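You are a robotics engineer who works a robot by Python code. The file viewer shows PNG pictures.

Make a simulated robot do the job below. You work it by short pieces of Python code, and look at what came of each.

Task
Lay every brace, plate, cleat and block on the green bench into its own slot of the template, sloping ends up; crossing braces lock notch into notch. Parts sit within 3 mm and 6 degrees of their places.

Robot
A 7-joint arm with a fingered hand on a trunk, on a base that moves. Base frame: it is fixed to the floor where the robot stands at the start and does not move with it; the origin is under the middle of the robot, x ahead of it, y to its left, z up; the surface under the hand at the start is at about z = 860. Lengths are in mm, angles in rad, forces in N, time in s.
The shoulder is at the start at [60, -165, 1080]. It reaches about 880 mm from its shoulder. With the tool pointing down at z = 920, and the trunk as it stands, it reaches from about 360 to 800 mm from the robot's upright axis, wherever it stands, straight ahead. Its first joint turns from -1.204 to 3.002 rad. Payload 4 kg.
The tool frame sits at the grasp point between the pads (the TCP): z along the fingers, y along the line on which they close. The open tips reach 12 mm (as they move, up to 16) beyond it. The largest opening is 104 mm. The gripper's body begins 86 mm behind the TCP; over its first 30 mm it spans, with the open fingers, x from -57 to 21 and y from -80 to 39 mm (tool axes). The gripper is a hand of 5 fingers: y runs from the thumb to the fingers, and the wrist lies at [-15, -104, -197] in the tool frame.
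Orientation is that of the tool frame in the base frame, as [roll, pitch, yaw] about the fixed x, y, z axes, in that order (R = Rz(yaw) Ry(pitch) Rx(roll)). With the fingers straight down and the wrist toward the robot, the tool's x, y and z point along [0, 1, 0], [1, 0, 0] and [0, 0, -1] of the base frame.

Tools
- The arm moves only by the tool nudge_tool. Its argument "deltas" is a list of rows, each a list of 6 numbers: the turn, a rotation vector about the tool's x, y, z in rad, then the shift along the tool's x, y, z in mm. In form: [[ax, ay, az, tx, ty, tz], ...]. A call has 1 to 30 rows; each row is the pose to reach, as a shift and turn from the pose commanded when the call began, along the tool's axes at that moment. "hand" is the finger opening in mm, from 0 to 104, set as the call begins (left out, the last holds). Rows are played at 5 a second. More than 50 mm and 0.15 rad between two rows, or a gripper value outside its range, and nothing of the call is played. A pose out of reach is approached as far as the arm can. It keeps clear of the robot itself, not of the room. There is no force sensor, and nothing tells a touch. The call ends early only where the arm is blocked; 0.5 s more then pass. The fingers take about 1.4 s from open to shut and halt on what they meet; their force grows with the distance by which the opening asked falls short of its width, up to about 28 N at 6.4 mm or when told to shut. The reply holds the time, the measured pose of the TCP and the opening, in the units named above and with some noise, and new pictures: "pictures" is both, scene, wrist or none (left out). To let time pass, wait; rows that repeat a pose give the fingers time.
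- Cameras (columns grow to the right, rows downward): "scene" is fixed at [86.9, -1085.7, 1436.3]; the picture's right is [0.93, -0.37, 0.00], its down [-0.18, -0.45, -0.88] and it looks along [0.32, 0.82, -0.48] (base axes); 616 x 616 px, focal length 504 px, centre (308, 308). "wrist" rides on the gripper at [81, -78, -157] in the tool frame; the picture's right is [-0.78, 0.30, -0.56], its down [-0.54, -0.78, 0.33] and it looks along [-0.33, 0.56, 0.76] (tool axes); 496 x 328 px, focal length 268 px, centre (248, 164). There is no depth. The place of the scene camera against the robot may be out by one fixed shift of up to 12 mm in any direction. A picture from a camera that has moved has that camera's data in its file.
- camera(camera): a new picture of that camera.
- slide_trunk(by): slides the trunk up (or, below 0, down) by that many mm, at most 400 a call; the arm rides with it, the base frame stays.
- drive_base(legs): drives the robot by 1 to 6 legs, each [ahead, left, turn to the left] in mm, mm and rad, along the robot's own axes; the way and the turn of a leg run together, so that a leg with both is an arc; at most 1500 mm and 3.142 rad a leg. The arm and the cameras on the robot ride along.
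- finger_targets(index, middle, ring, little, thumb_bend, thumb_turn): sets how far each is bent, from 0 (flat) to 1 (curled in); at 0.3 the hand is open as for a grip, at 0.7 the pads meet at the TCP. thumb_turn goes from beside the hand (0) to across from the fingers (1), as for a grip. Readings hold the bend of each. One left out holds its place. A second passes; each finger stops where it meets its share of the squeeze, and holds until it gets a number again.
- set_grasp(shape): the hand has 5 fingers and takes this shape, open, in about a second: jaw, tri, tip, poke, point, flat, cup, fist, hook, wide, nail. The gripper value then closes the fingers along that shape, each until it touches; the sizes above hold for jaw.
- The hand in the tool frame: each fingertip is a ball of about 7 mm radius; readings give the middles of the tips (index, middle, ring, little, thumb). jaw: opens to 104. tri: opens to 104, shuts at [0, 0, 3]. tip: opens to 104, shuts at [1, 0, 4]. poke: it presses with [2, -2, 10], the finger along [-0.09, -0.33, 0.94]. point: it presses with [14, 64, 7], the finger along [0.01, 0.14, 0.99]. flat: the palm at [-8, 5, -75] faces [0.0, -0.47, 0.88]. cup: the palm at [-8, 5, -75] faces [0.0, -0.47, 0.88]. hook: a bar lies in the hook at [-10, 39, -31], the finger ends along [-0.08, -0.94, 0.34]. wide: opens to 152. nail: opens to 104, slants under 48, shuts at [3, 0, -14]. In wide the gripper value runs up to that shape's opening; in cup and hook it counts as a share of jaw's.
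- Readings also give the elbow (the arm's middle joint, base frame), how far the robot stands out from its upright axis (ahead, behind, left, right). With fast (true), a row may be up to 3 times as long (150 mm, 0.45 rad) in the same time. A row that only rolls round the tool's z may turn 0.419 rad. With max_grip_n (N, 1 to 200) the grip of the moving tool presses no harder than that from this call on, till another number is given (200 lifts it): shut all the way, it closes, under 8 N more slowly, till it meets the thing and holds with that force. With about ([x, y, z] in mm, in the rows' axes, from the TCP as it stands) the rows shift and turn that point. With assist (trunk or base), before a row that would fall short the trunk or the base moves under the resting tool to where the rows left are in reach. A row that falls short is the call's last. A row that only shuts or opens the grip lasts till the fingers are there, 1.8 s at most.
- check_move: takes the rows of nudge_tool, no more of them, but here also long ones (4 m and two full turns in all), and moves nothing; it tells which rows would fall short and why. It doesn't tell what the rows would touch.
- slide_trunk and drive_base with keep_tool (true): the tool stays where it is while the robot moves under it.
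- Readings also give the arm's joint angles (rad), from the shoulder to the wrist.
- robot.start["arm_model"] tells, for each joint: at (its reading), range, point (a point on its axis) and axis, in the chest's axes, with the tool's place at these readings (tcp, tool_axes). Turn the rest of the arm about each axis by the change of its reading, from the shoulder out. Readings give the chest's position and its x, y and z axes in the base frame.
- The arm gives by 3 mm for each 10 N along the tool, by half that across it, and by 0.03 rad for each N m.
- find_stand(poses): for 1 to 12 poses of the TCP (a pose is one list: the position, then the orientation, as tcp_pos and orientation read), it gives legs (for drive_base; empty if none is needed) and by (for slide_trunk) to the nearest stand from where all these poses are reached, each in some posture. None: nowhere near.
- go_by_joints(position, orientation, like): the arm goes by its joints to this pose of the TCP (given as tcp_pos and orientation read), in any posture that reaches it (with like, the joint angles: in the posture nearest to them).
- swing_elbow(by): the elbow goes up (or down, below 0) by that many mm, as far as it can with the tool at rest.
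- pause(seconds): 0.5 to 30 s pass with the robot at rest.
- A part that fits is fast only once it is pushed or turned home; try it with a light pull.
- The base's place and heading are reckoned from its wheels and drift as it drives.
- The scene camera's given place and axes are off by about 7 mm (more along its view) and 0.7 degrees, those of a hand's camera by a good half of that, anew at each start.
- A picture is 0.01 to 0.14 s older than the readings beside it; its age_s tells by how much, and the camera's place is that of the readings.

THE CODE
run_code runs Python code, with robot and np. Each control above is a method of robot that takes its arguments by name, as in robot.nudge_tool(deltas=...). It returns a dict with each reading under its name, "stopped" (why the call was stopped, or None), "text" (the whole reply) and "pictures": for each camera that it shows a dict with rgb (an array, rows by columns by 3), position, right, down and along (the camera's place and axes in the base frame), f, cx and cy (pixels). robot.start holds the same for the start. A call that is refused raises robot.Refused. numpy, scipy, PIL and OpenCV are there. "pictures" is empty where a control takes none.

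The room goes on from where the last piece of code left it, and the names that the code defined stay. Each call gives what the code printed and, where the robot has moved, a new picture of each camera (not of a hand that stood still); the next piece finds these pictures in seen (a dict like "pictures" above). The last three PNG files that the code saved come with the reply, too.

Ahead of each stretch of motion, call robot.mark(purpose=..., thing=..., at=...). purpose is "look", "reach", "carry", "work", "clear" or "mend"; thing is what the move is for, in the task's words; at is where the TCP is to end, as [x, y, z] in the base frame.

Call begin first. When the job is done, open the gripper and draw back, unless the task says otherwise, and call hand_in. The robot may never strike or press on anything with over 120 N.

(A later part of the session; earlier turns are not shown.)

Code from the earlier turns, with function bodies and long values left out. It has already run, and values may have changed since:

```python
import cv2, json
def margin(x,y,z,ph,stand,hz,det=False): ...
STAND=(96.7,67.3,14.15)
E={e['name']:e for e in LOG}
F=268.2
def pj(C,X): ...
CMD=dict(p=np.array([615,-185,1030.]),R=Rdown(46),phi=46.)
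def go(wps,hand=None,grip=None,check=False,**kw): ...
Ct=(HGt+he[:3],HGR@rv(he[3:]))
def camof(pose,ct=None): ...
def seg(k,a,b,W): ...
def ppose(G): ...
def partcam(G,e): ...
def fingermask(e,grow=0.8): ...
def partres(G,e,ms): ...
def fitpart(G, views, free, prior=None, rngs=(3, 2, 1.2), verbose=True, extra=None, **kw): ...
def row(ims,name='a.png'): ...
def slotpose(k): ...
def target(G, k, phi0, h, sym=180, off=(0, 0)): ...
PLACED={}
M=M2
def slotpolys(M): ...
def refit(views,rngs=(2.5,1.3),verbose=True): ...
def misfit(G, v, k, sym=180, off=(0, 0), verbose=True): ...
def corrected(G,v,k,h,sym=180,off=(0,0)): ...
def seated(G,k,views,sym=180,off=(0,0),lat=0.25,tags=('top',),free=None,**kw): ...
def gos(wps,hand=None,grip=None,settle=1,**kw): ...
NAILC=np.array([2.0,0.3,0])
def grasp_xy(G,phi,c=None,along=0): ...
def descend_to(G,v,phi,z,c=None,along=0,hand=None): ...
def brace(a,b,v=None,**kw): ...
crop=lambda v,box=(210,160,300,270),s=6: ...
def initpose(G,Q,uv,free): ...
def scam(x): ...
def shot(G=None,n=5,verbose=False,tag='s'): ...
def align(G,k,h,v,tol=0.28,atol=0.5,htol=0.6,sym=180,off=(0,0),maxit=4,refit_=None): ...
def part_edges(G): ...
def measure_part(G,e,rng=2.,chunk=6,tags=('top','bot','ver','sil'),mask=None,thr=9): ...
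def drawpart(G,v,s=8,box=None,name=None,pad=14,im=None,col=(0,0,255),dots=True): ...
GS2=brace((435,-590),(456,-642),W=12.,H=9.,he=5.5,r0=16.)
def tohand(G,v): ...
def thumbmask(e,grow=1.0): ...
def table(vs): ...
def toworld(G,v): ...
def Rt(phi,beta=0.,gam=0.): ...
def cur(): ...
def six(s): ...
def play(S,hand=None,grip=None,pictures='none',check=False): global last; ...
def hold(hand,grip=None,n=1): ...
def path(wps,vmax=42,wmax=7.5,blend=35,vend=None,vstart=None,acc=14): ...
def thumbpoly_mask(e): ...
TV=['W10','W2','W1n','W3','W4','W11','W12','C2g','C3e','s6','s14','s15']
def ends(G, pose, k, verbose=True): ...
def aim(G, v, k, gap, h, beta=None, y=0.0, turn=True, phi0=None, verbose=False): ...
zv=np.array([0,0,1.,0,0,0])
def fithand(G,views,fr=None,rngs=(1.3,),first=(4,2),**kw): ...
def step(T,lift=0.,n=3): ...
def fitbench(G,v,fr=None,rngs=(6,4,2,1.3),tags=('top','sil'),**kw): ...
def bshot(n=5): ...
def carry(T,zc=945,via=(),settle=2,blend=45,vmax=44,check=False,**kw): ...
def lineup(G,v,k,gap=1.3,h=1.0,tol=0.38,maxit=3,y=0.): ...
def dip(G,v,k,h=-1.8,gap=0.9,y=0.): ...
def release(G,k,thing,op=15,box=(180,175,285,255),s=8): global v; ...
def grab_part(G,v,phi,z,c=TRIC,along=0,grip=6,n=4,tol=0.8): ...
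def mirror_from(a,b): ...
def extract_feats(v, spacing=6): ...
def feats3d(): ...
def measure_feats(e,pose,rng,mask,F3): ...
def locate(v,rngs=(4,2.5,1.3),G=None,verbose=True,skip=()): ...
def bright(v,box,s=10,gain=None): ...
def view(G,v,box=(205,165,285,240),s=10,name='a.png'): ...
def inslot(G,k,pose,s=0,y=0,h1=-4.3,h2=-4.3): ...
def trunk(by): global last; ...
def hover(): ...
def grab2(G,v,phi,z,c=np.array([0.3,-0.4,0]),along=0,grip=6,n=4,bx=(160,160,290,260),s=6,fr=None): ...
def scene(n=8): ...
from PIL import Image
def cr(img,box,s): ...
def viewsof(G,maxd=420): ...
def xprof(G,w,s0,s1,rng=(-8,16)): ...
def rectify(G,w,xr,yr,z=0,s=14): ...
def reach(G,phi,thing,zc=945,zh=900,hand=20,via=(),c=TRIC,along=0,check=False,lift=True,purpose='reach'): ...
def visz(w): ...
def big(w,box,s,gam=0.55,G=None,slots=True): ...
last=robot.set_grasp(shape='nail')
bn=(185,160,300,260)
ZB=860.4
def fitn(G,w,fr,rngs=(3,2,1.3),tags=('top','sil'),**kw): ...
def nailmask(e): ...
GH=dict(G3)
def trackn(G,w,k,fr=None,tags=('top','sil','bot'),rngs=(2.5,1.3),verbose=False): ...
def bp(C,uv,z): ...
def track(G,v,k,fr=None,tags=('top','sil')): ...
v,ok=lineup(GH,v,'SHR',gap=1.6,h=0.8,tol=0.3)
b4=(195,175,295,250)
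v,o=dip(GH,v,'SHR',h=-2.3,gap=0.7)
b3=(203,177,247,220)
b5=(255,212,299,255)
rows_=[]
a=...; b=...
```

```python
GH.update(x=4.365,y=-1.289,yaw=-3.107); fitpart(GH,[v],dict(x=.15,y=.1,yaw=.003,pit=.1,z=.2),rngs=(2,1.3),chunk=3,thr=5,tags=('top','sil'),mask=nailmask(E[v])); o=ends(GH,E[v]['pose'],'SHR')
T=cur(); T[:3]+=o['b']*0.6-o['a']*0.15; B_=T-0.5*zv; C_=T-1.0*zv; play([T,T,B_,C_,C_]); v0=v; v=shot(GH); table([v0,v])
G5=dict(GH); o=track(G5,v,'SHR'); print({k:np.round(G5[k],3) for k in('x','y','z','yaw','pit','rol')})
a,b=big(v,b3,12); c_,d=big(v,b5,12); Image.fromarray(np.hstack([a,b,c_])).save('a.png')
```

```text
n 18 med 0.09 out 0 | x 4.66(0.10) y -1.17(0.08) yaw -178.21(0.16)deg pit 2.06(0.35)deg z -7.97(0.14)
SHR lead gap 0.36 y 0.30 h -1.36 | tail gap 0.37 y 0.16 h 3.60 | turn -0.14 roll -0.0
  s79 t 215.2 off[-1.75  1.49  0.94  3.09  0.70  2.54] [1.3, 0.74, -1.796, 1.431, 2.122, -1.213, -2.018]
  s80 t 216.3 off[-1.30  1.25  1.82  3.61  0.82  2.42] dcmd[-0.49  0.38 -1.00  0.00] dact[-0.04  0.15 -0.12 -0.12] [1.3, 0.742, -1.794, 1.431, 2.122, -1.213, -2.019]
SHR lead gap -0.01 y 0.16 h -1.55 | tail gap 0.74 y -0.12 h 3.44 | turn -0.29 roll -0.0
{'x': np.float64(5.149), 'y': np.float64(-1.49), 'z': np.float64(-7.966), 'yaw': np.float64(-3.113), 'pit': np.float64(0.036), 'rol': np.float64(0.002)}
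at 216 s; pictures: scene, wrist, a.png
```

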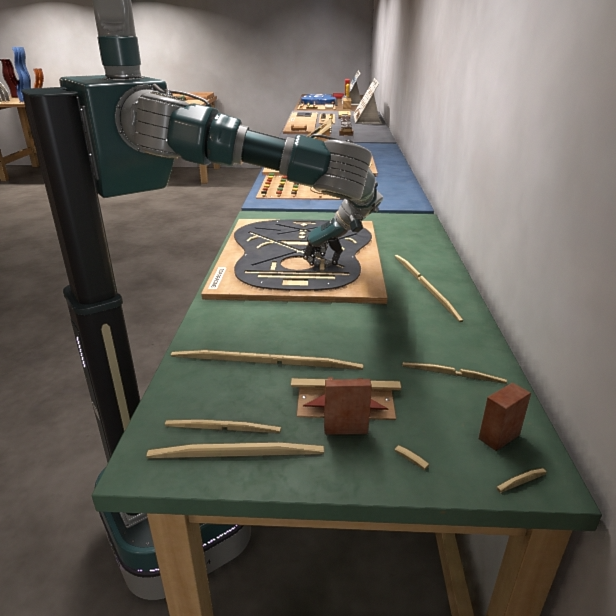

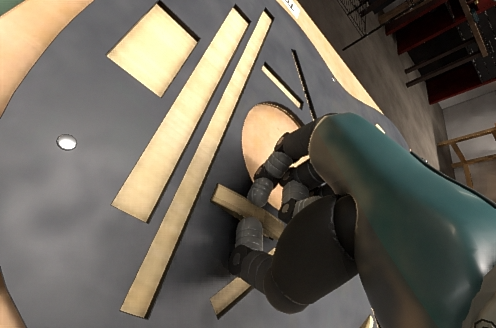

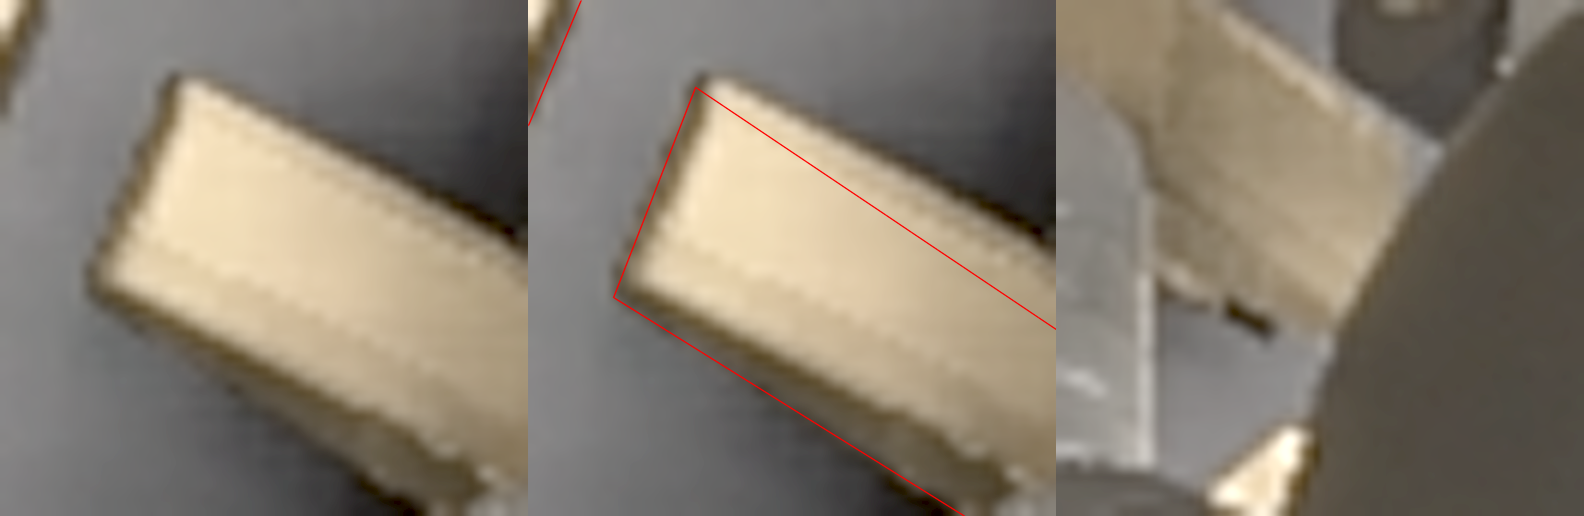

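```python
GH=G5; o=ends(GH,E[v]['pose'],'SHR')
E['tmp']=dict(E[v]); E['tmp']['pose']=(E[v]['pose'][0]-np.array([0.2,-0.1,0.7]),E[v]['pose'][1])
A=aim(GH,'tmp','SHR',0.9,-1.2,y=0.15,turn=False); B_=aim(GH,'tmp','SHR',0.9,-2.7,beta=10.,y=0.15,turn=False); del E['tmp']
print(np.round(A-cur(),2),np.round(B_-cur(),2))
play([A,A,(A+B_)/2,B_,B_,B_]); v0=v; v=shot(GH); table([v0,v])
G5=dict(GH); o=track(G5,v,'SHR'); print({k:np.round(G5[k],3) for k in('x','y','z','yaw','pit','rol')})
a,b=big(v,b3,12); c_,d=big(v,b5,12); Image.fromarray(np.hstack([a,b,c_])).save('a.png')
```

```text
SHR lead gap -0.01 y 0.16 h -1.55 | tail gap 0.74 y -0.12 h 3.44 | turn -0.29 roll -0.0
[0.58 0.73 1.05 0.   0.   0.  ] [0.67 0.91 1.33 0.   3.   0.  ]
  s80 t 216.3 off[-1.30  1.25  1.82  3.61  0.82  2.42] [1.3, 0.742, -1.794, 1.431, 2.122, -1.213, -2.019]
  s81 t 217.6 off[-1.19  0.82  1.06  1.72  2.23  1.88] dcmd[0.67 0.91 1.33 0.00] dact[ 0.77  0.48  0.57 -0.67] [1.285, 0.768, -1.775, 1.452, 2.124, -1.185, -2.054]
SHR lead gap 0.47 y 0.70 h -2.70 | tail gap 0.62 y -1.30 h 5.07 | turn -2.07 roll -0.0
{'x': np.float64(5.252), 'y': np.float64(-1.315), 'z': np.float64(-7.966), 'yaw': np.float64(-3.143), 'pit': np.float64(0.036), 'rol': np.float64(0.002)}
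at 218 s; pictures: scene, wrist, a.png
```

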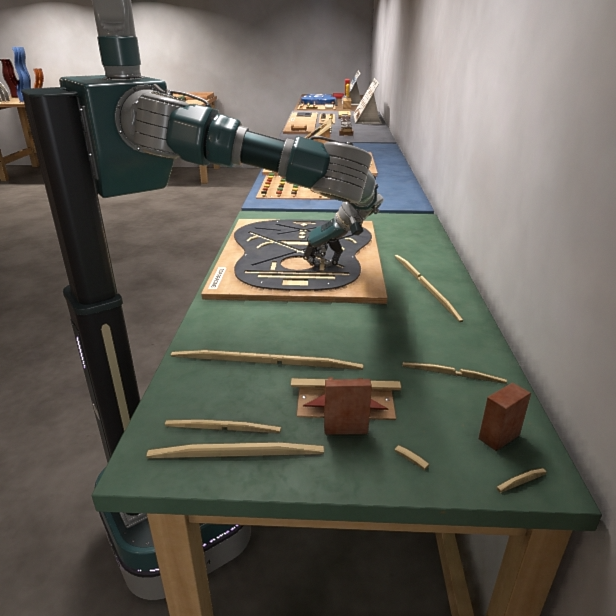

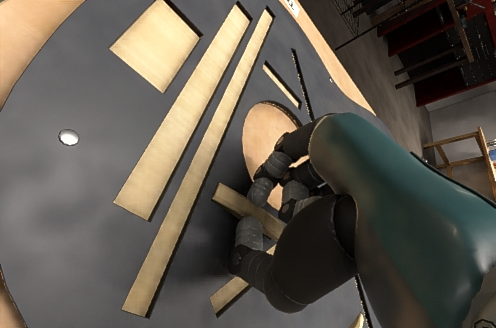

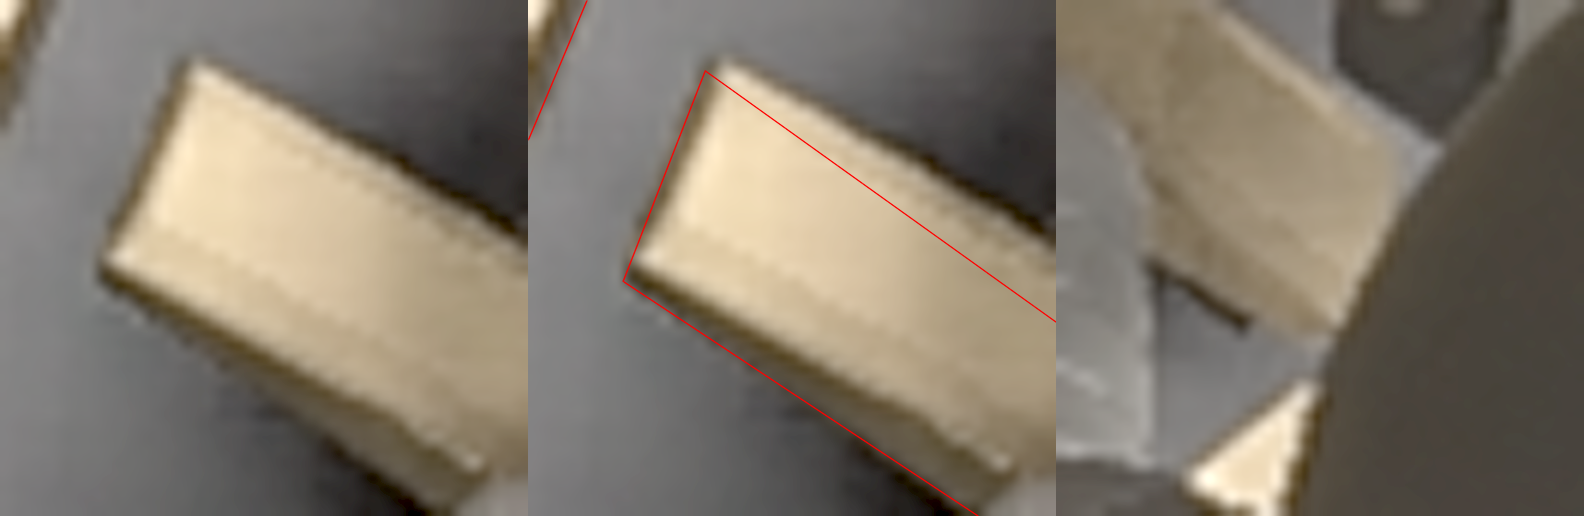

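```python
def nailmask(e):
    m=np.ones((328,496),np.uint8); m[:3]=0; m[-3:]=0; m[:,:3]=0; m[:,-3:]=0
    cv2.fillPoly(m,[np.array([[330,110],[496,190],[496,328],[268,328],[272,258],[278,240],[281,233],[286,225],[300,210],[290,215],[285,222],[277,217],[277,207],[281,196],[275,185],[275,130]],np.int32)],0)
    for i,d in ((4,np.array([0.0,-0.85,-0.5])),(0,np.array([0.05,0.85,-0.5]))):
        t=np.array(e['r']['fingertips'][i])
        for k in np.arange(0,30,2.):
            c=t+k*d; dep=(c-Ct[0])@Ct[1][:,2]; uv=pj(Ct,c)
            cv2.circle(m,tuple(np.round((uv-0.5)*16).astype(int)),int(16*(7.8*F/dep+0.5)),0,-1,8,4)
    return m
partmask=nailmask
ims=[]
for w in ('s78','s79','s80','s81'):
    Gq=dict(GH); Gq.update(x=4.5,y=-1.3,z=-7.9,yaw=-3.11,pit=0.03 if w!='s78' else 0,rol=0.)
    fitpart(Gq,[w],dict(x=1,y=1,yaw=.02,pit=.1,z=.5,rol=.02),rngs=(2,1.3,1.3),chunk=2.5,thr=4,tags=('top','sil','bot') if w=='s78' else ('top','sil'),mask=nailmask(E[w])); ends(Gq,E[w]['pose'],'SHR')
    raw,im=big(w,b4,8); ims.append(drawpart(Gq,w,8,b4,None,im=im))
Image.fromarray(np.vstack([np.hstack(ims[:2]),np.hstack(ims[2:])])).save('a.png')
```

```text
n 40 med 0.05 out 0 | x 4.52(0.32) y -1.35(0.23) yaw -177.78(0.55)deg pit 0.43(1.02)deg z -7.96(0.43) rol -0.15(0.96)deg
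SHR lead gap 0.83 y -0.18 h 0.73 | tail gap 0.07 y 0.11 h 7.27 | turn 0.30 roll 0.3
n 21 med 0.04 out 1 | x 4.77(0.43) y -1.14(0.29) yaw -178.30(0.87)deg pit 2.26(1.36)deg z -7.89(0.47) rol 0.21(1.05)deg
SHR lead gap 0.26 y 0.38 h -1.35 | tail gap 0.45 y 0.15 h 3.42 | turn -0.23 roll -0.1
n 22 med 0.05 out 1 | x 5.07(0.43) y -1.42(0.29) yaw -178.56(0.87)deg pit 1.87(1.36)deg z -7.82(0.47) rol 0.48(1.01)deg
SHR lead gap 0.10 y 0.33 h -1.77 | tail gap 0.65 y -0.16 h 3.40 | turn -0.50 roll -0.4
n 22 med 0.06 out 1 | x 5.52(0.42) y -1.24(0.29) yaw -179.44(0.86)deg pit 3.30(1.30)deg z -7.83(0.47) rol 0.62(1.03)deg
SHR lead gap 0.14 y 0.47 h -2.28 | tail gap 0.77 y -0.91 h 4.28 | turn -1.42 roll -0.5
at 218 s; pictures: a.png
```

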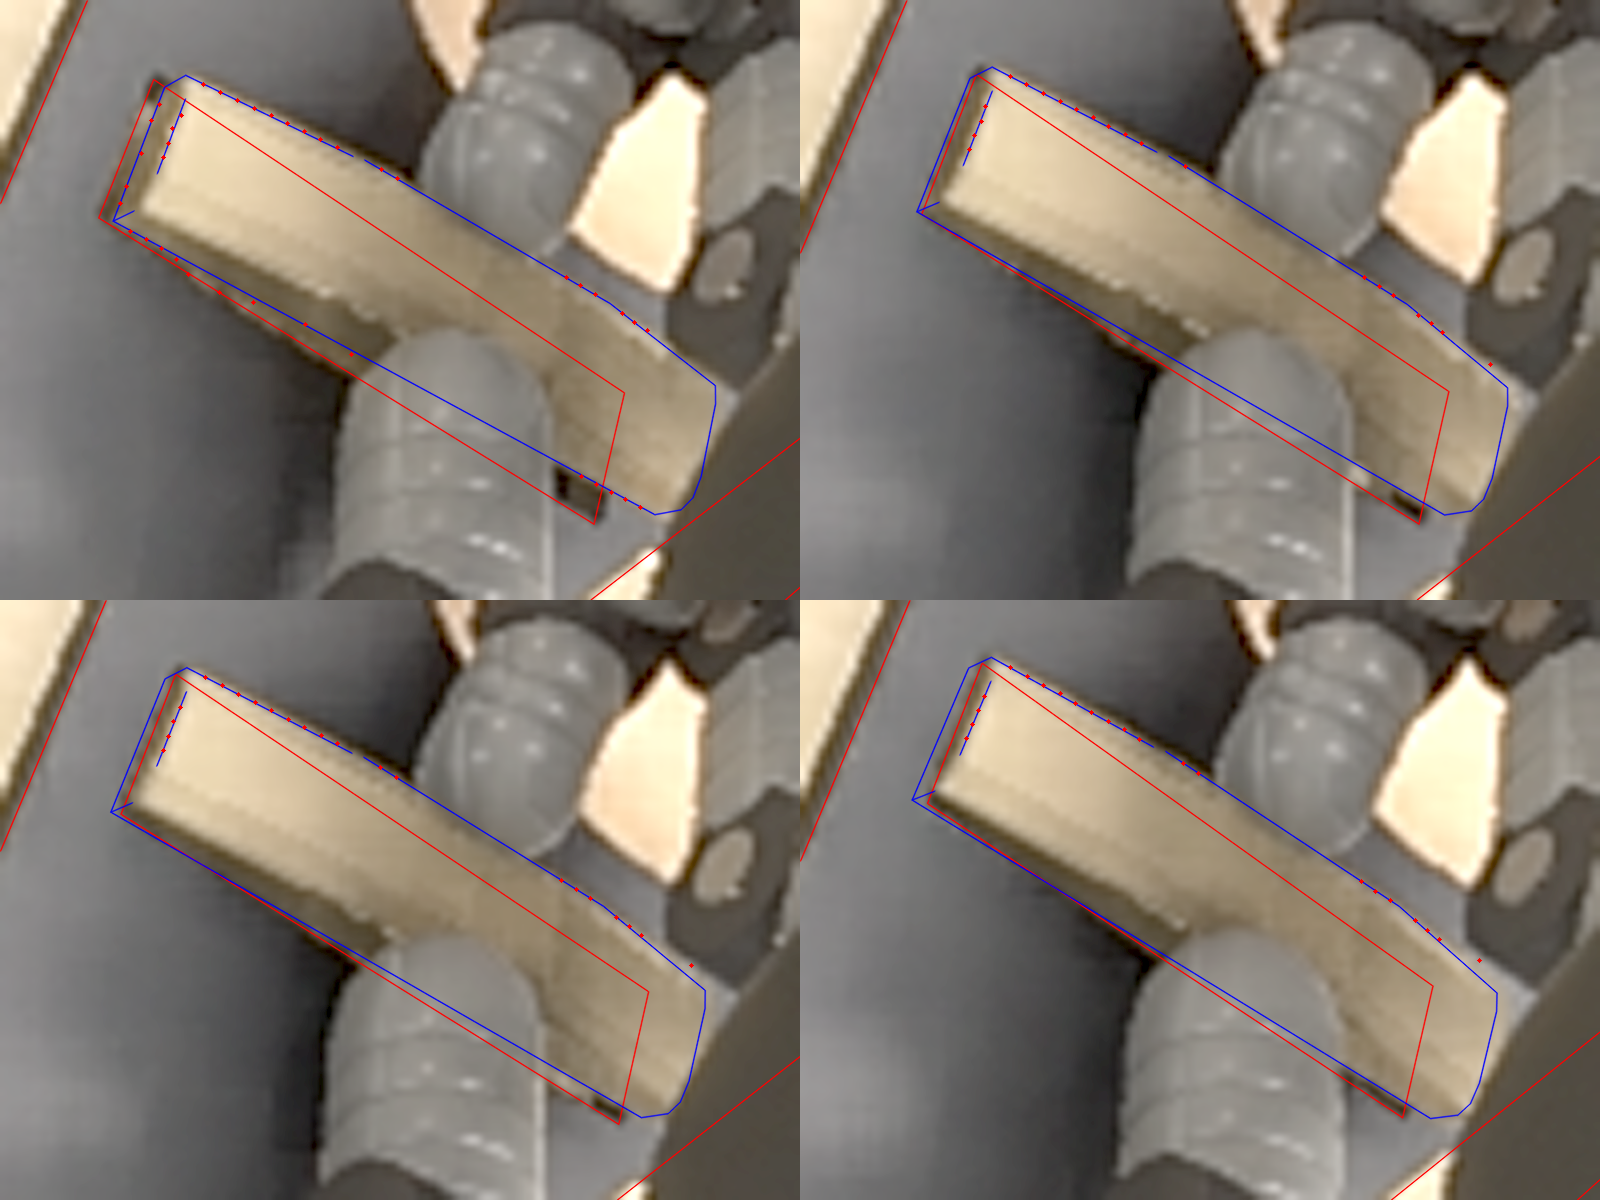

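```python
def release(G,k,thing,op=15,box=(180,175,285,255),s=8,sym=180):
    global v
    robot.mark(purpose='clear',thing=thing,at=list(map(float,CMD['p'])))
    r=hold(op); v=shot(G); m=nailmask(E[v]) if last['shape']=='nail' else thumbmask(E[v])
    H=seated(G,k,[v],sym=sym,tags=('top','sil'),chunk=4,mask=m); ends(H,E[v]['pose'],k); a,b=big(v,box,s,G=H,gam=0.7); Image.fromarray(np.hstack([a,b])).save('a.png'); return H
H=release(GH,'SHR','sound-hole brace',op=21,box=b4,s=8)
```

```text
t 219.1 open 23.1 tips [[3.5, 17.0, -14.3], [-9.3, -4.2, -47.6], [2.5, -19.5, -15.0]]
n 24 med 0.04 out 0 | x 577.43(0.09) y 59.99(0.24) z 882.66(0.26) yaw 65.70(0.21)deg pit 0.00(0.24)deg rol 1.60(1.07)deg
SHR off along -0.26 across 0.36 height -3.35 turn -0.27 deg; pitch -0.00 roll 1.60 world [-0.44 -0.09 -3.35]
SHR lead gap -0.01 y 0.49 h -3.34 | tail gap 0.52 y 0.23 h -3.35 | turn -0.27 roll -1.6
at 219 s; pictures: scene, wrist, a.png
```

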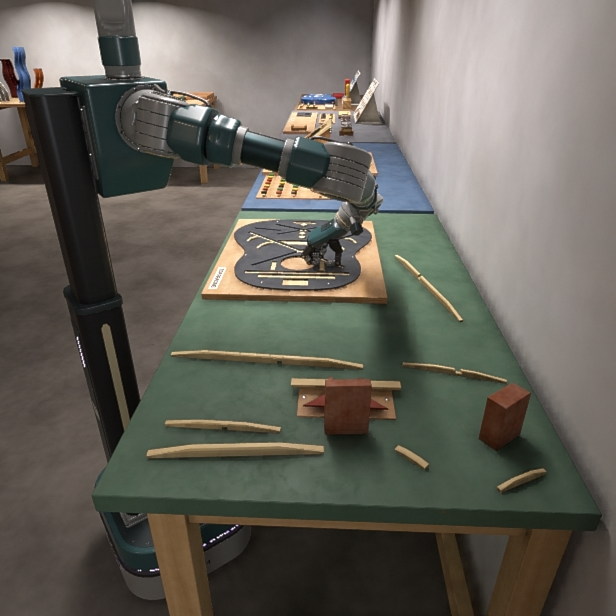

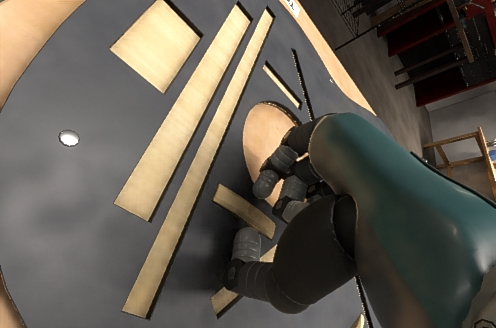

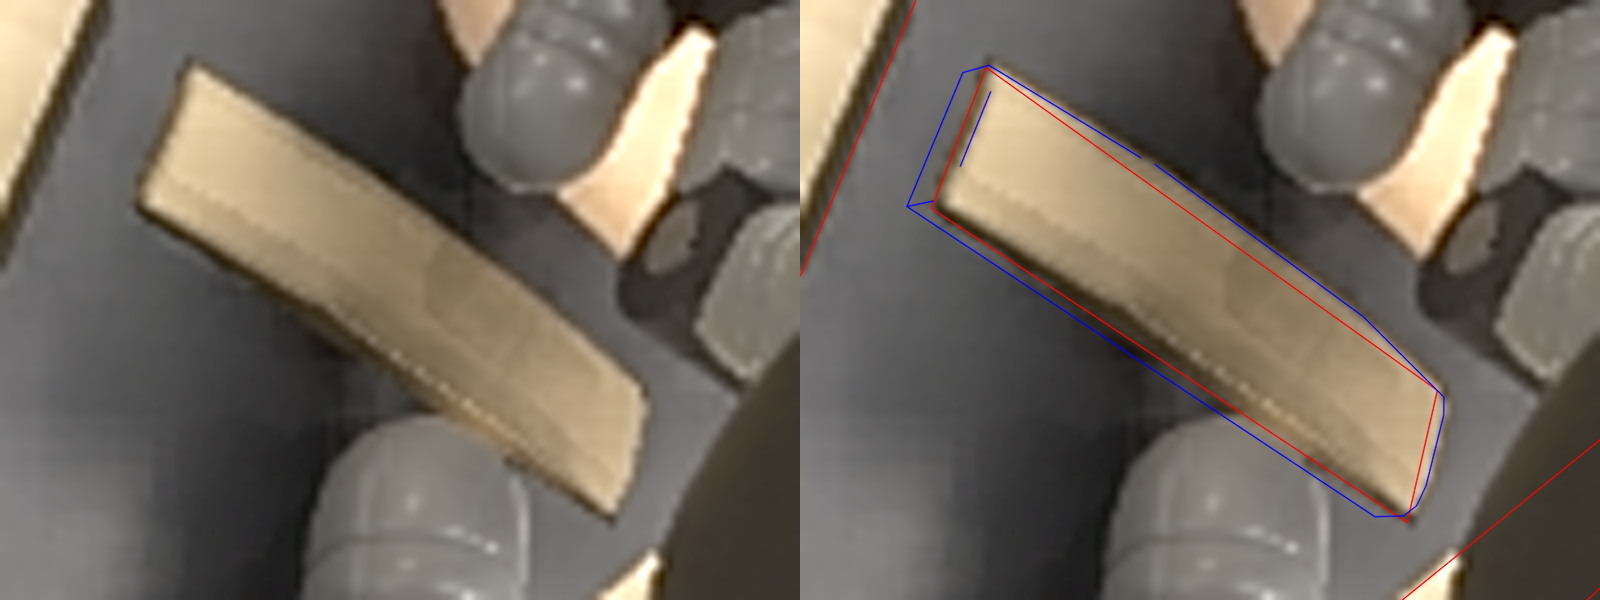

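```python
PLACED['SHR']=H
GS2={a:b for a,b in GS2.items() if a!='_ms'}; GS2.update(W=12.2,H=8.73,he=5.2,L=56.0,z=ZB,r0=15.); print(GS2)
for ph in (156,-24): print(ph,margin(458,113,880,ph,STAND,1288))
for ph in (24,-156): print(ph,margin(446,-614,851,ph,STAND,1288),margin(446,-614,990,ph,STAND,1288))
gx,gy=grasp_xy(GS2,24,NAILC); p=CMD['p']
wp=[(p[0],p[1],930,CMD['phi']),(500,-380,995,70),(gx+5,gy,995,24),(gx,gy,880,24)]
go(wp,check=True,blend=60,vmax=48,acc=16)
```

```text
{'x': 446.91099626352934, 'y': -613.233910347087, 'z': 860.4, 'yaw': -1.1570757778592116, 'L': 56.0, 'W': 12.2, 'H': 8.73, 'he': 5.2, 'r0': 15.0}
156 0.7506315895903366
-24 0.2526769607016224
24 -1 0.47365390764130955
-156 0.6081067648503482 0.7218087914446916
every row is in reach
fingertips at the last pose, as now bent (base frame): [[461.0, -606.0, 894.0], [447.0, -625.0, 928.0], [450.0, -641.0, 936.0], [454.0, -651.0, 943.0], [427.0, -621.0, 895.0]]
at 219 s; pictures: scene, wrist
```

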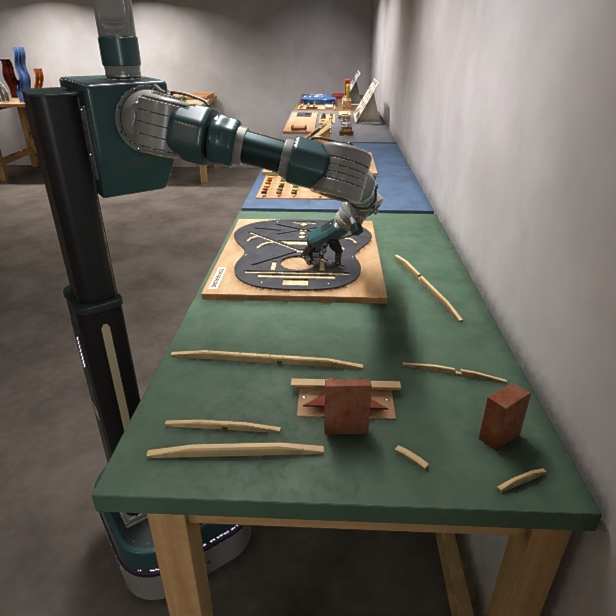

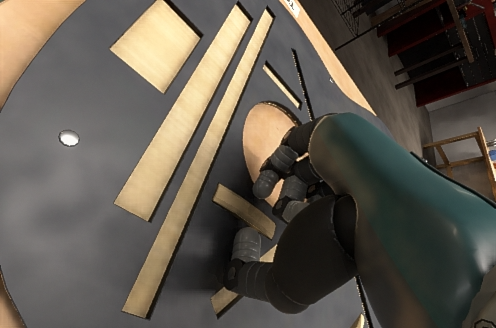

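```python
g2=grasp_xy(GS2,204,NAILC)
go([(p[0],p[1],930,CMD['phi']),(500,-380,995,180),(g2[0],g2[1],995,204),(g2[0],g2[1],851,204)],check=True,blend=60,vmax=48,acc=16)
items=dict(SH2=(446,-614,851,24),SHL=(458,113,880,156),TA=(639,-450,872,52),T1=(639,343,900,94),TB=(188,-437,872,63),T2=(627,349,900,38),B1=(377,-521,950,70),TBs=(661,409,975,66),BP=(396,-470,865,66),POP=(424,-422,865,66),POPs=(491,27,880,66),TR=(192,-503,875,70),XA=(797,-98,875,-7),X1=(590,193,900,107),XB=(312,-277,875,62),X2=(548,211,900,25),B2=(603,-628,950,-75),B2b=(603,-628,950,105),NB=(477,-4,975,66),F6=(576,-712,872,-87),F6b=(576,-712,872,93),FL3=(527,391,900,54))
print(' '*5,list(items))
for hz in (1288,1250,1220,1190,1150,1120): print(hz,[round(float(margin(*a,STAND,hz)),2) for a in items.values()])
```

```text
would fall short: row 13, 14, 15, 16, 17, 18, 19, 20, 21 (row 13: joint 7 at its end (1 is at the shoulder); short by 43.0 mm and 0.07 rad; another posture of the arm reaches the last pose; with assist the robot looks for a place from which the rows are in reach)
fingertips at the last pose, as now bent (base frame): [[431.0, -621.0, 865.0], [445.0, -601.0, 900.0], [442.0, -586.0, 908.0], [438.0, -575.0, 915.0], [465.0, -605.0, 867.0]]
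      ['SH2', 'SHL', 'TA', 'T1', 'TB', 'T2', 'B1', 'TBs', 'BP', 'POP', 'POPs', 'TR', 'XA', 'X1', 'XB', 'X2', 'B2', 'B2b', 'NB', 'F6', 'F6b', 'FL3']
1288 [-1.0, 0.75, 0.48, 0.57, 0.24, 0.58, 0.23, 0.44, 0.42, 0.42, 0.33, 0.15, 0.7, 0.87, 0.3, 0.54, 0.88, -1.0, 0.13, -1.0, -1.0, 0.52]
1250 [0.45, 0.68, 0.5, 0.6, 0.3, 0.6, 0.18, 0.46, 0.35, 0.39, 0.26, 0.21, 0.63, 0.87, 0.33, 0.48, 0.87, -1.0, 0.08, -1.0, -1.0, 0.53]
1220 [0.47, 0.64, 0.44, 0.62, 0.3, 0.61, 0.2, 0.47, 0.29, 0.3, 0.2, 0.22, 0.61, 0.85, 0.32, 0.44, 0.84, -1.0, 0.06, -1.0, -1.0, 0.53]
1190 [0.4, 0.6, 0.4, 0.63, 0.29, 0.62, 0.17, 0.47, 0.22, 0.25, 0.16, 0.22, 0.59, 0.78, 0.31, 0.41, 0.87, -1.0, 0.05, 0.33, -1.0, 0.54]
1150 [0.36, 0.57, 0.42, 0.64, 0.28, 0.62, 0.21, 0.47, 0.19, 0.24, 0.12, 0.22, 0.57, 0.72, 0.27, 0.38, 0.88, -1.0, 0.05, 0.45, -1.0, 0.54]
1120 [0.37, 0.55, 0.45, 0.64, 0.28, 0.62, 0.18, 0.47, 0.22, 0.22, 0.1, 0.21, 0.55, 0.71, 0.25, 0.37, 0.86, -1.0, 0.06, 0.5, -1.0, 0.54]
at 219 s; pictures: scene, wrist
```

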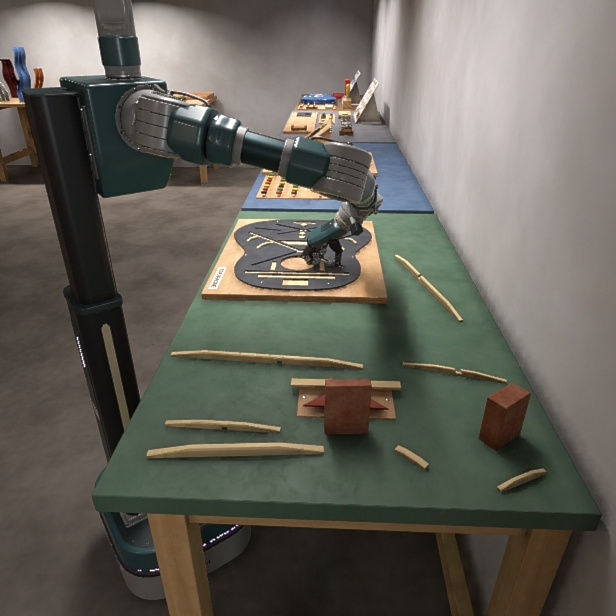

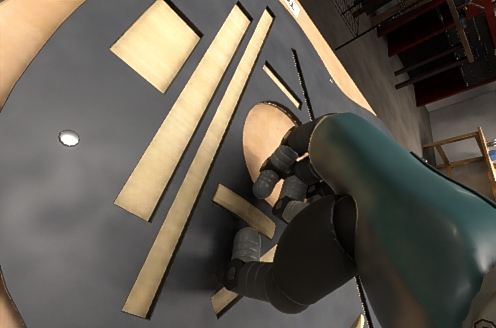

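```python
robot.mark(purpose='reach',thing='sound-hole brace',at=[float(gx),float(gy),852.])
wp=[(p[0],p[1],930,CMD['phi']),(500,-380,995,70),(gx+5,gy,995,24),(gx,gy,925,24)]
gos(wp,hand=24,blend=60,vmax=48,acc=16,vstart=8,settle=0)
trunk(-45); v=hover(); fitn(GS2,v,dict(x=6,y=6,yaw=.1),rngs=(6,4,2,1.3))
bh=(170,170,300,280); row([bright(v,bh,6),drawpart(GS2,v,6,bh,None)],'a.png')
```

```text
t 224.7 tcp [ 447.3 -615.7  930.4] phi 24.13 z-ax [-0.     0.007 -1.   ] open 23.9 stopped None
  q [2.046, 1.909, -2.332, 0.684, 2.402, -1.197, -1.602] elbow [194.0, -408.8, 1228.5] chest [95.2, 66.0, 1283.4]
t 225.9 tcp [ 445.9 -616.2  884.6] phi 24.13 z-ax [-0.002  0.006 -1.   ] open 23.9 stopped None
  q [2.056, 1.913, -2.334, 0.684, 2.389, -1.199, -1.6] elbow [194.6, -408.5, 1181.8] chest [95.2, 66.6, 1240.1]
offset [-0.9 -0.7  4. ]
n 19 med 0.05 out 0 | x 446.21(0.06) y -612.52(0.10) yaw -66.18(0.16)deg
at 226 s; pictures: scene, wrist, a.png
```

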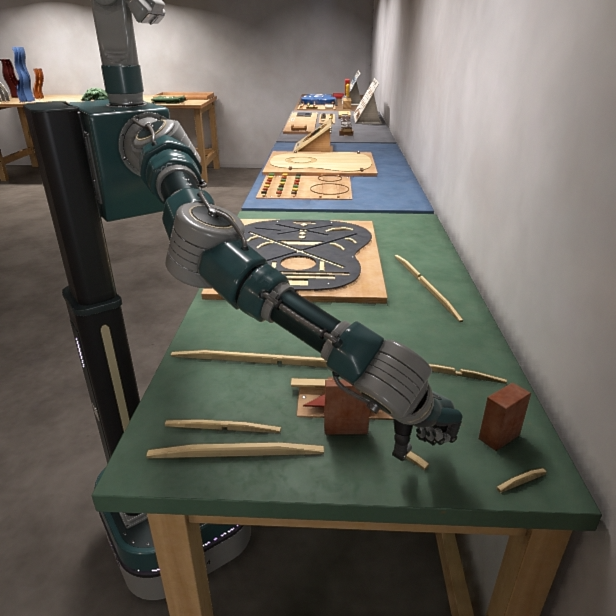

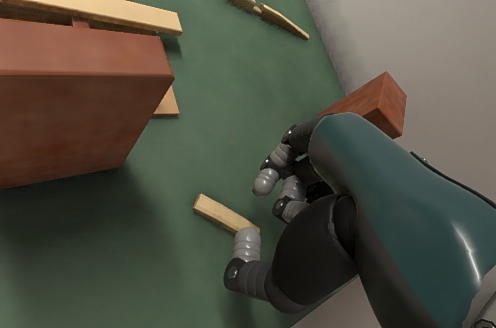

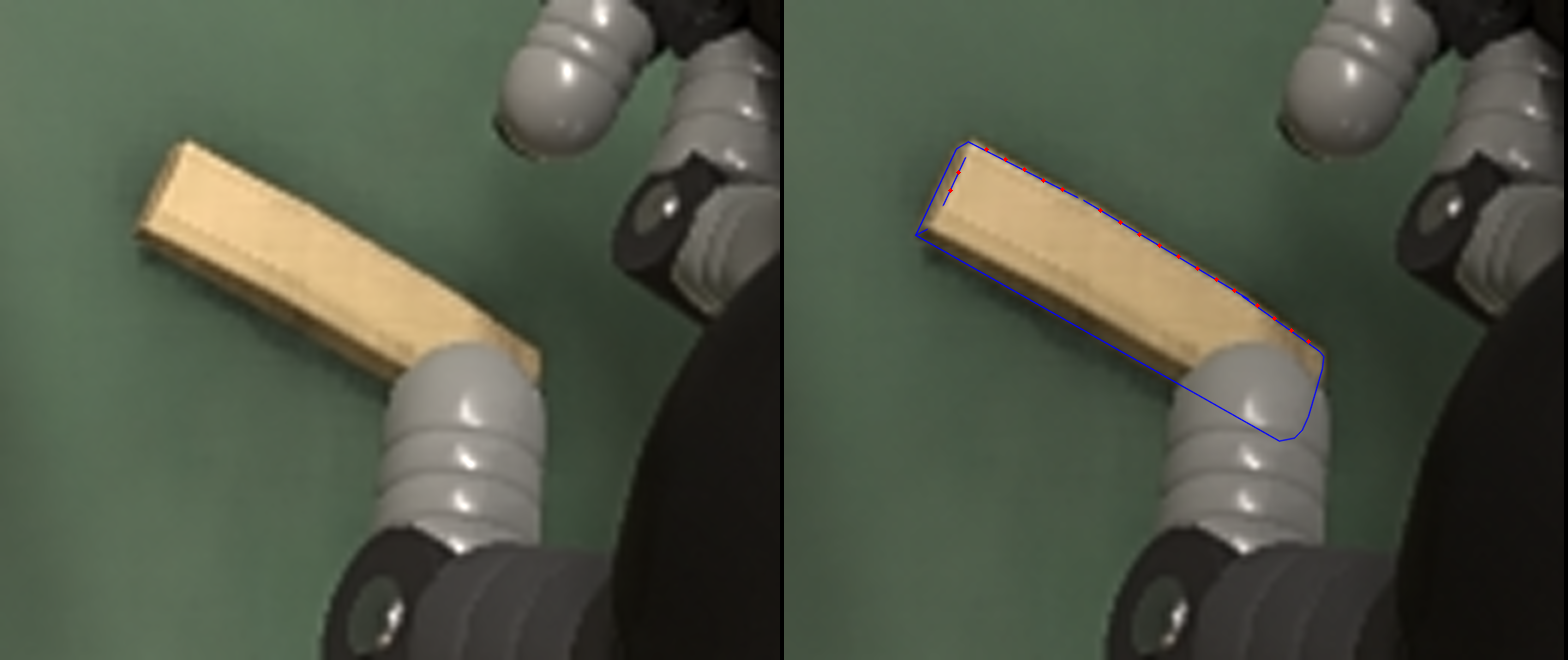

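```python
r=robot.check_move(deltas=[[0,0,0,0,0,0]]); print(r['text']); 
print(np.round(CMD['p']+np.array(last['fingertips'])@CMD['R'].T,1))
print(robot.check_move(deltas=[[0,0,0,0,0,34]])['text'])
C=camof(E[v]['pose']); print(C[0])
```

```text
every row is in reach
fingertips at the last pose, as now bent (base frame): [[463.0, -607.0, 897.0], [447.0, -626.0, 932.0], [451.0, -642.0, 939.0], [455.0, -653.0, 946.0], [428.0, -622.0, 899.0]]
[[ 463.5 -605.7  892.9]
 [ 447.4 -625.4  927.6]
 [ 451.  -641.1  935. ]
 [ 454.1 -652.3  941.9]
 [ 428.6 -620.8  895. ]]
every row is in reach
fingertips at the last pose, as now bent (base frame): [[463.0, -607.0, 863.0], [447.0, -626.0, 898.0], [451.0, -642.0, 905.0], [455.0, -653.0, 912.0], [428.0, -622.0, 865.0]]
[ 344.51775036 -571.93934828 1038.00469531]
at 226 s; pictures: scene, wrist
```

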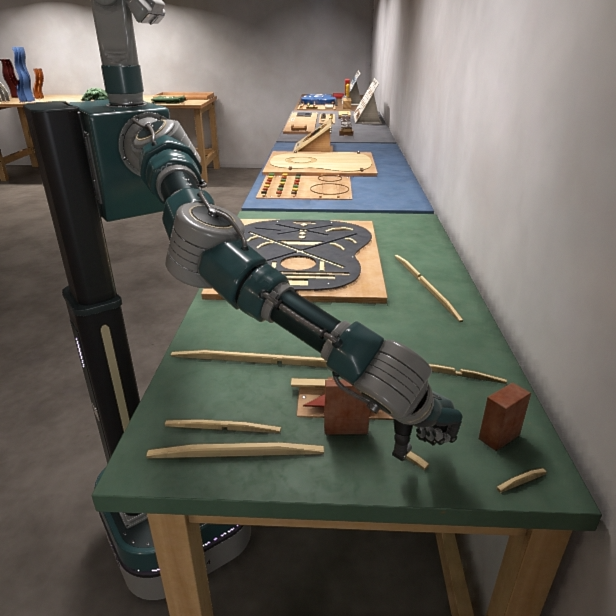

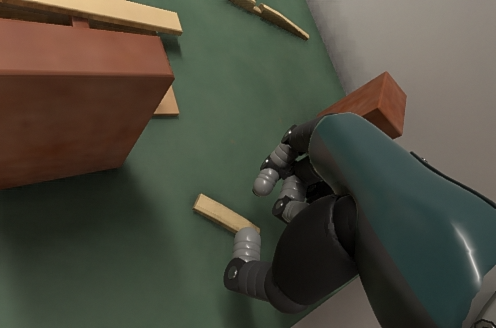

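```python
import re,json
def cmdoff():
    t=robot.check_move(deltas=[[0,0,0,0,0,0]])['text']; W=np.array(json.loads(t[t.index('[['):t.index(']]')+2]))
    return (W-(CMD['p']+np.array(last['fingertips'])@CMD['R'].T)).mean(0)
d=cmdoff(); print(d); CMD['p']=CMD['p']+d; E[v]['cmd']=(CMD['p'].copy(),CMD['R'].copy())
NAILC=np.array([2.8,-0.8,0.])
descend_to(GS2,v,23.8,851.0,c=NAILC); v1=bshot(); print(last['fingertips'],E[v1]['pose'][0],CMD['p'])
G1={a:b for a,b in GS2.items() if a!='_ms'}; fitn(G1,v1,dict(x=3,y=3,yaw=.03)); Gt=tohand(G1,v1); print({k:np.round(Gt[k],3) for k in('x','y','z','yaw')})
row([bright(v1,bn,7),drawpart(G1,v1,7,bn,None)],'a.png')
```

```text
[-0.12362306 -0.9361265   4.12      ]
t 226.8 tcp [ 448.6 -614.9  853.4] phi 24.13 z-ax [ 0.001  0.006 -1.   ] open 24.2 stopped None
  q [2.354, 1.936, -2.496, 0.579, 2.257, -1.229, -1.634] elbow [207.5, -400.4, 1149.1] chest [95.6, 66.6, 1238.8]
[[3.3, 18.4, -13.6], [-9.3, -4.2, -47.6], [-25.1, -7.3, -55.0], [-36.6, -9.0, -61.9], [2.5, -19.5, -15.0]] [ 448.16260599 -614.71714024  853.05709132] [ 448.80943748 -615.00527962  851.        ]
n 18 med 0.06 out 0 | x 446.36(0.06) y -612.59(0.09) yaw -66.72(0.19)deg
{'x': np.float64(2.712), 'y': np.float64(-0.747), 'z': np.float64(-7.334), 'yaw': np.float64(3.128)}
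at 227 s; pictures: scene, wrist, a.png
```

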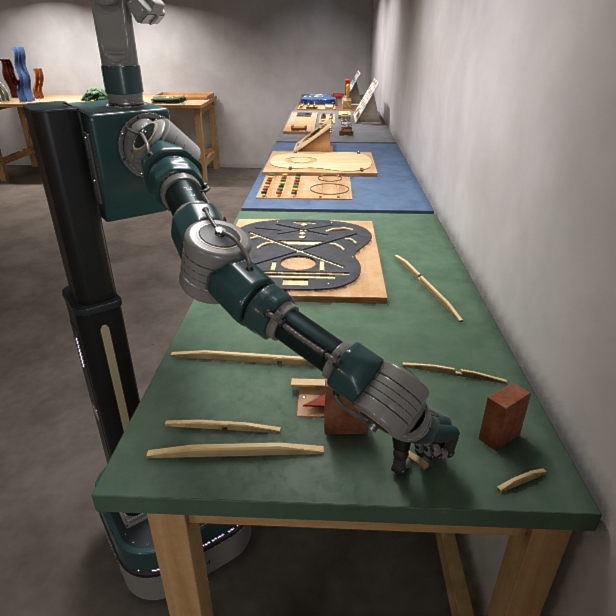

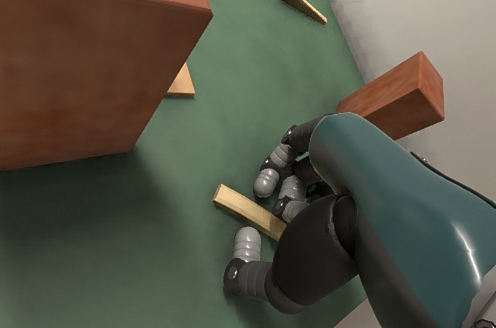

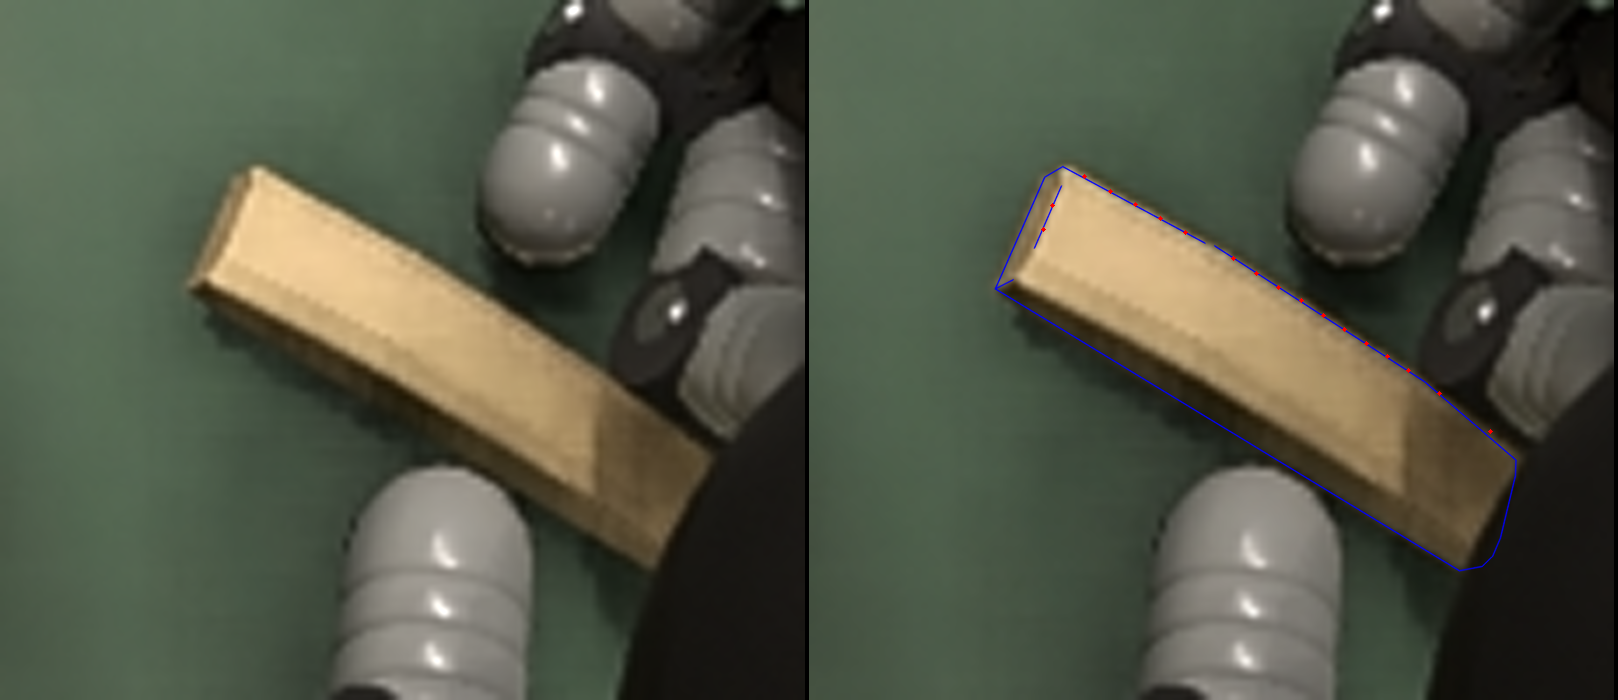

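```python
hold(0,5,n=3); v2=bshot()
GH=tohand(G1,v2); GH['z']=-7.8; fitn(GH,v2,dict(x=3,y=3,yaw=.05,rol=.03)); print({k:np.round(GH[k],3) for k in('x','y','z','yaw','pit','rol')},E[v2]['pose'][0])
robot.mark(purpose='carry',thing='sound-hole brace',at=[458.,113.,880.])
T=cur(); play([T+4*zv,T+10*zv,T+15*zv,T+15*zv]); v3=bshot(); print(last['fingertips'],last['opening'],E[v3]['pose'][0]-CMD['p'])
G3=dict(GH); fitpart(G3,[v3],dict(x=3,y=3,yaw=.05,rol=.03,pit=.02),rngs=(2.5,1.5),chunk=3,thr=4,tags=('top','sil','bot'),mask=nailmask(E[v3]))
row([drawpart(GH,v2,7,bn,None,im=bright(v2,bn,7)),drawpart(G3,v3,7,bn,None,im=bright(v3,bn,7))],'a.png')
```

```text
t 227.9 open 9.2 tips [[3.5, 10.2, -12.6], [-9.3, -4.2, -47.6], [2.5, -13.3, -14.4]]
n 10 med 0.06 out 1 | x 3.25(0.09) y -0.83(0.13) yaw 180.45(0.32)deg rol -0.57(1.70)deg
{'x': np.float64(3.246), 'y': np.float64(-0.831), 'z': np.float64(-7.8), 'yaw': np.float64(3.149), 'pit': np.float64(-0.005), 'rol': np.float64(-0.01)} [ 450.04877459 -613.68681476  853.2435249 ]
[[3.4, 10.8, -14.1], [-8.0, -2.9, -56.5], [-24.7, -5.4, -62.5], [-35.9, -7.1, -68.7], [1.8, -12.6, -15.7]] 8.9 [-0.12232236  1.96629224 -0.14493254]
n 35 med 0.07 out 0 | x 3.19(0.15) y -0.48(0.08) yaw 180.15(0.39)deg rol 0.08(1.22)deg pit -0.15(0.68)deg
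at 229 s; pictures: scene, wrist, a.png
```

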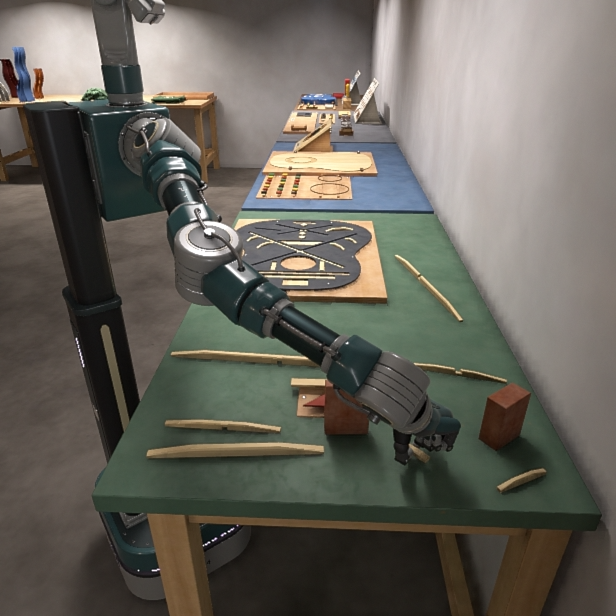

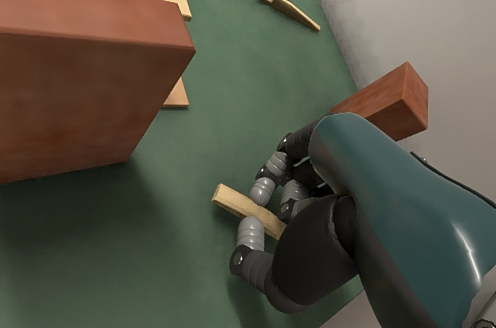

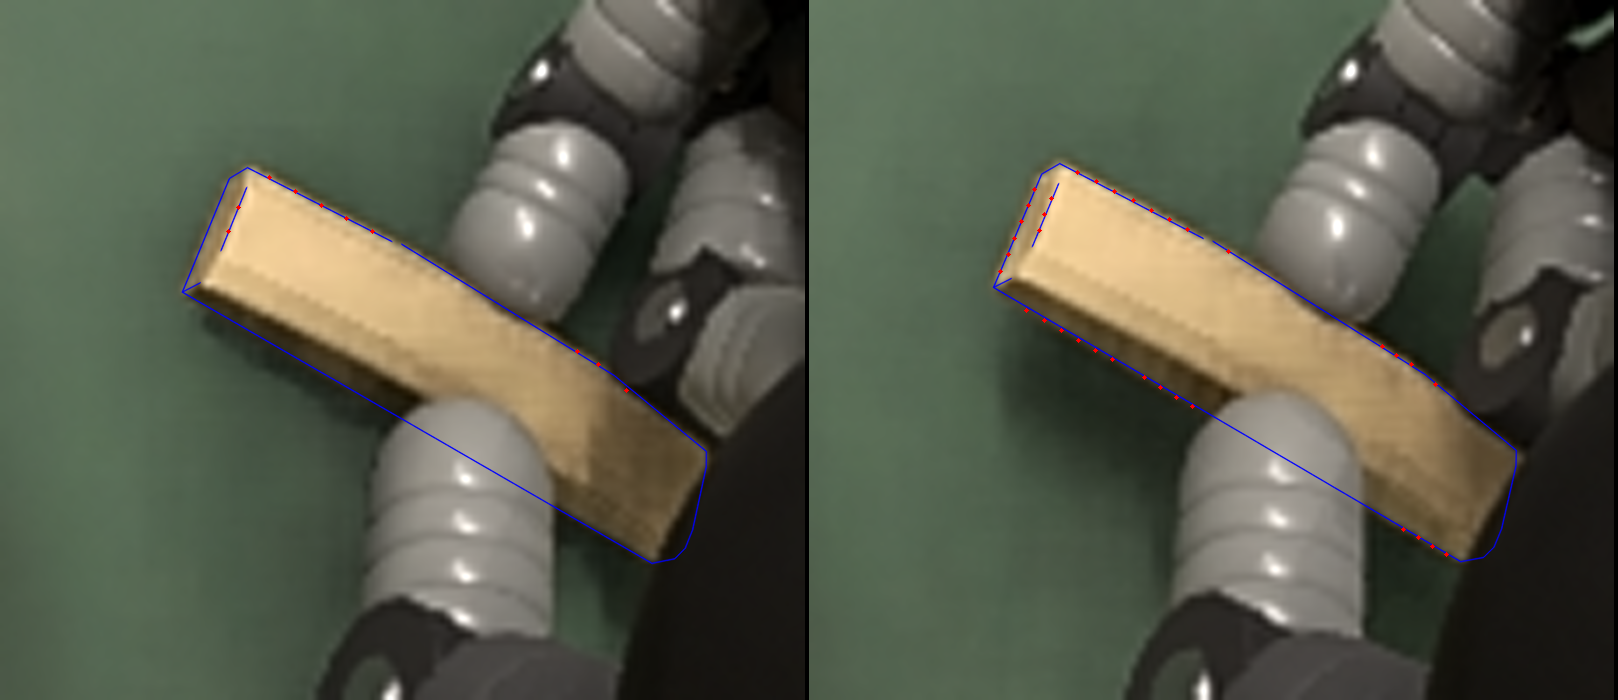

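```python
GH=G3; T=aim(GH,None,'SHL',1.8,3.,7.,phi0=156); print(T); p=CMD['p']
D=T.copy(); D[2]=915
wp=[(p[0],p[1],995,CMD['phi']),(500,-380,995,65),D,T]
go(wp,check=True,blend=55,vmax=48,acc=16)
robot.mark(purpose='carry',thing='sound-hole brace',at=list(map(float,T[:3])))
gos(wp,settle=2,blend=55,vstart=8,acc=10,vmax=44); print(cmdoff()); v=shot(GH,verbose=True)
o=trackn(GH,v,'SHL',tags=('top','sil','bot'),verbose=True); a,b=big(v,b4,8,G=GH,gam=.7); Image.fromarray(np.hstack([a,b])).save('a.png')
```

```text
[458.77880257 118.74903234 885.13620603 156.08912303   7.           0.        ]
every row is in reach
fingertips at the last pose, as now bent (base frame): [[446.0, 119.0, 899.0], [461.0, 118.0, 942.0], [470.0, 132.0, 951.0], [475.0, 141.0, 957.0], [468.0, 110.0, 901.0]]
t 234.9 tcp [459.1 117.5 884.4] phi 156.23 z-ax [ 0.048  0.115 -0.992] open 8.4 stopped None
  q [1.56, 0.724, -2.058, 1.911, 2.131, -0.916, -1.7] elbow [501.9, -209.7, 1226.7] chest [98.6, 69.1, 1241.8]
[-1.16668896 -0.17431609 -0.12001135]
s87 n 194 0 med 0.06 out 9 vs readings [0.  0.2 0.2] [ 1.2  1.3 -0.2] sd [0.04 0.02 0.06] | vs cmd [ 0.66 -0.16 -0.02]
n 39 med 0.06 out 0 | x 3.26(0.07) y -1.21(0.05) yaw 179.37(0.14)deg
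SHL lead gap 1.84 y -1.12 h 2.88 | tail gap -0.56 y -1.79 h 10.00 | turn -0.70 roll -0.4
at 235 s; pictures: scene, wrist, a.png
```

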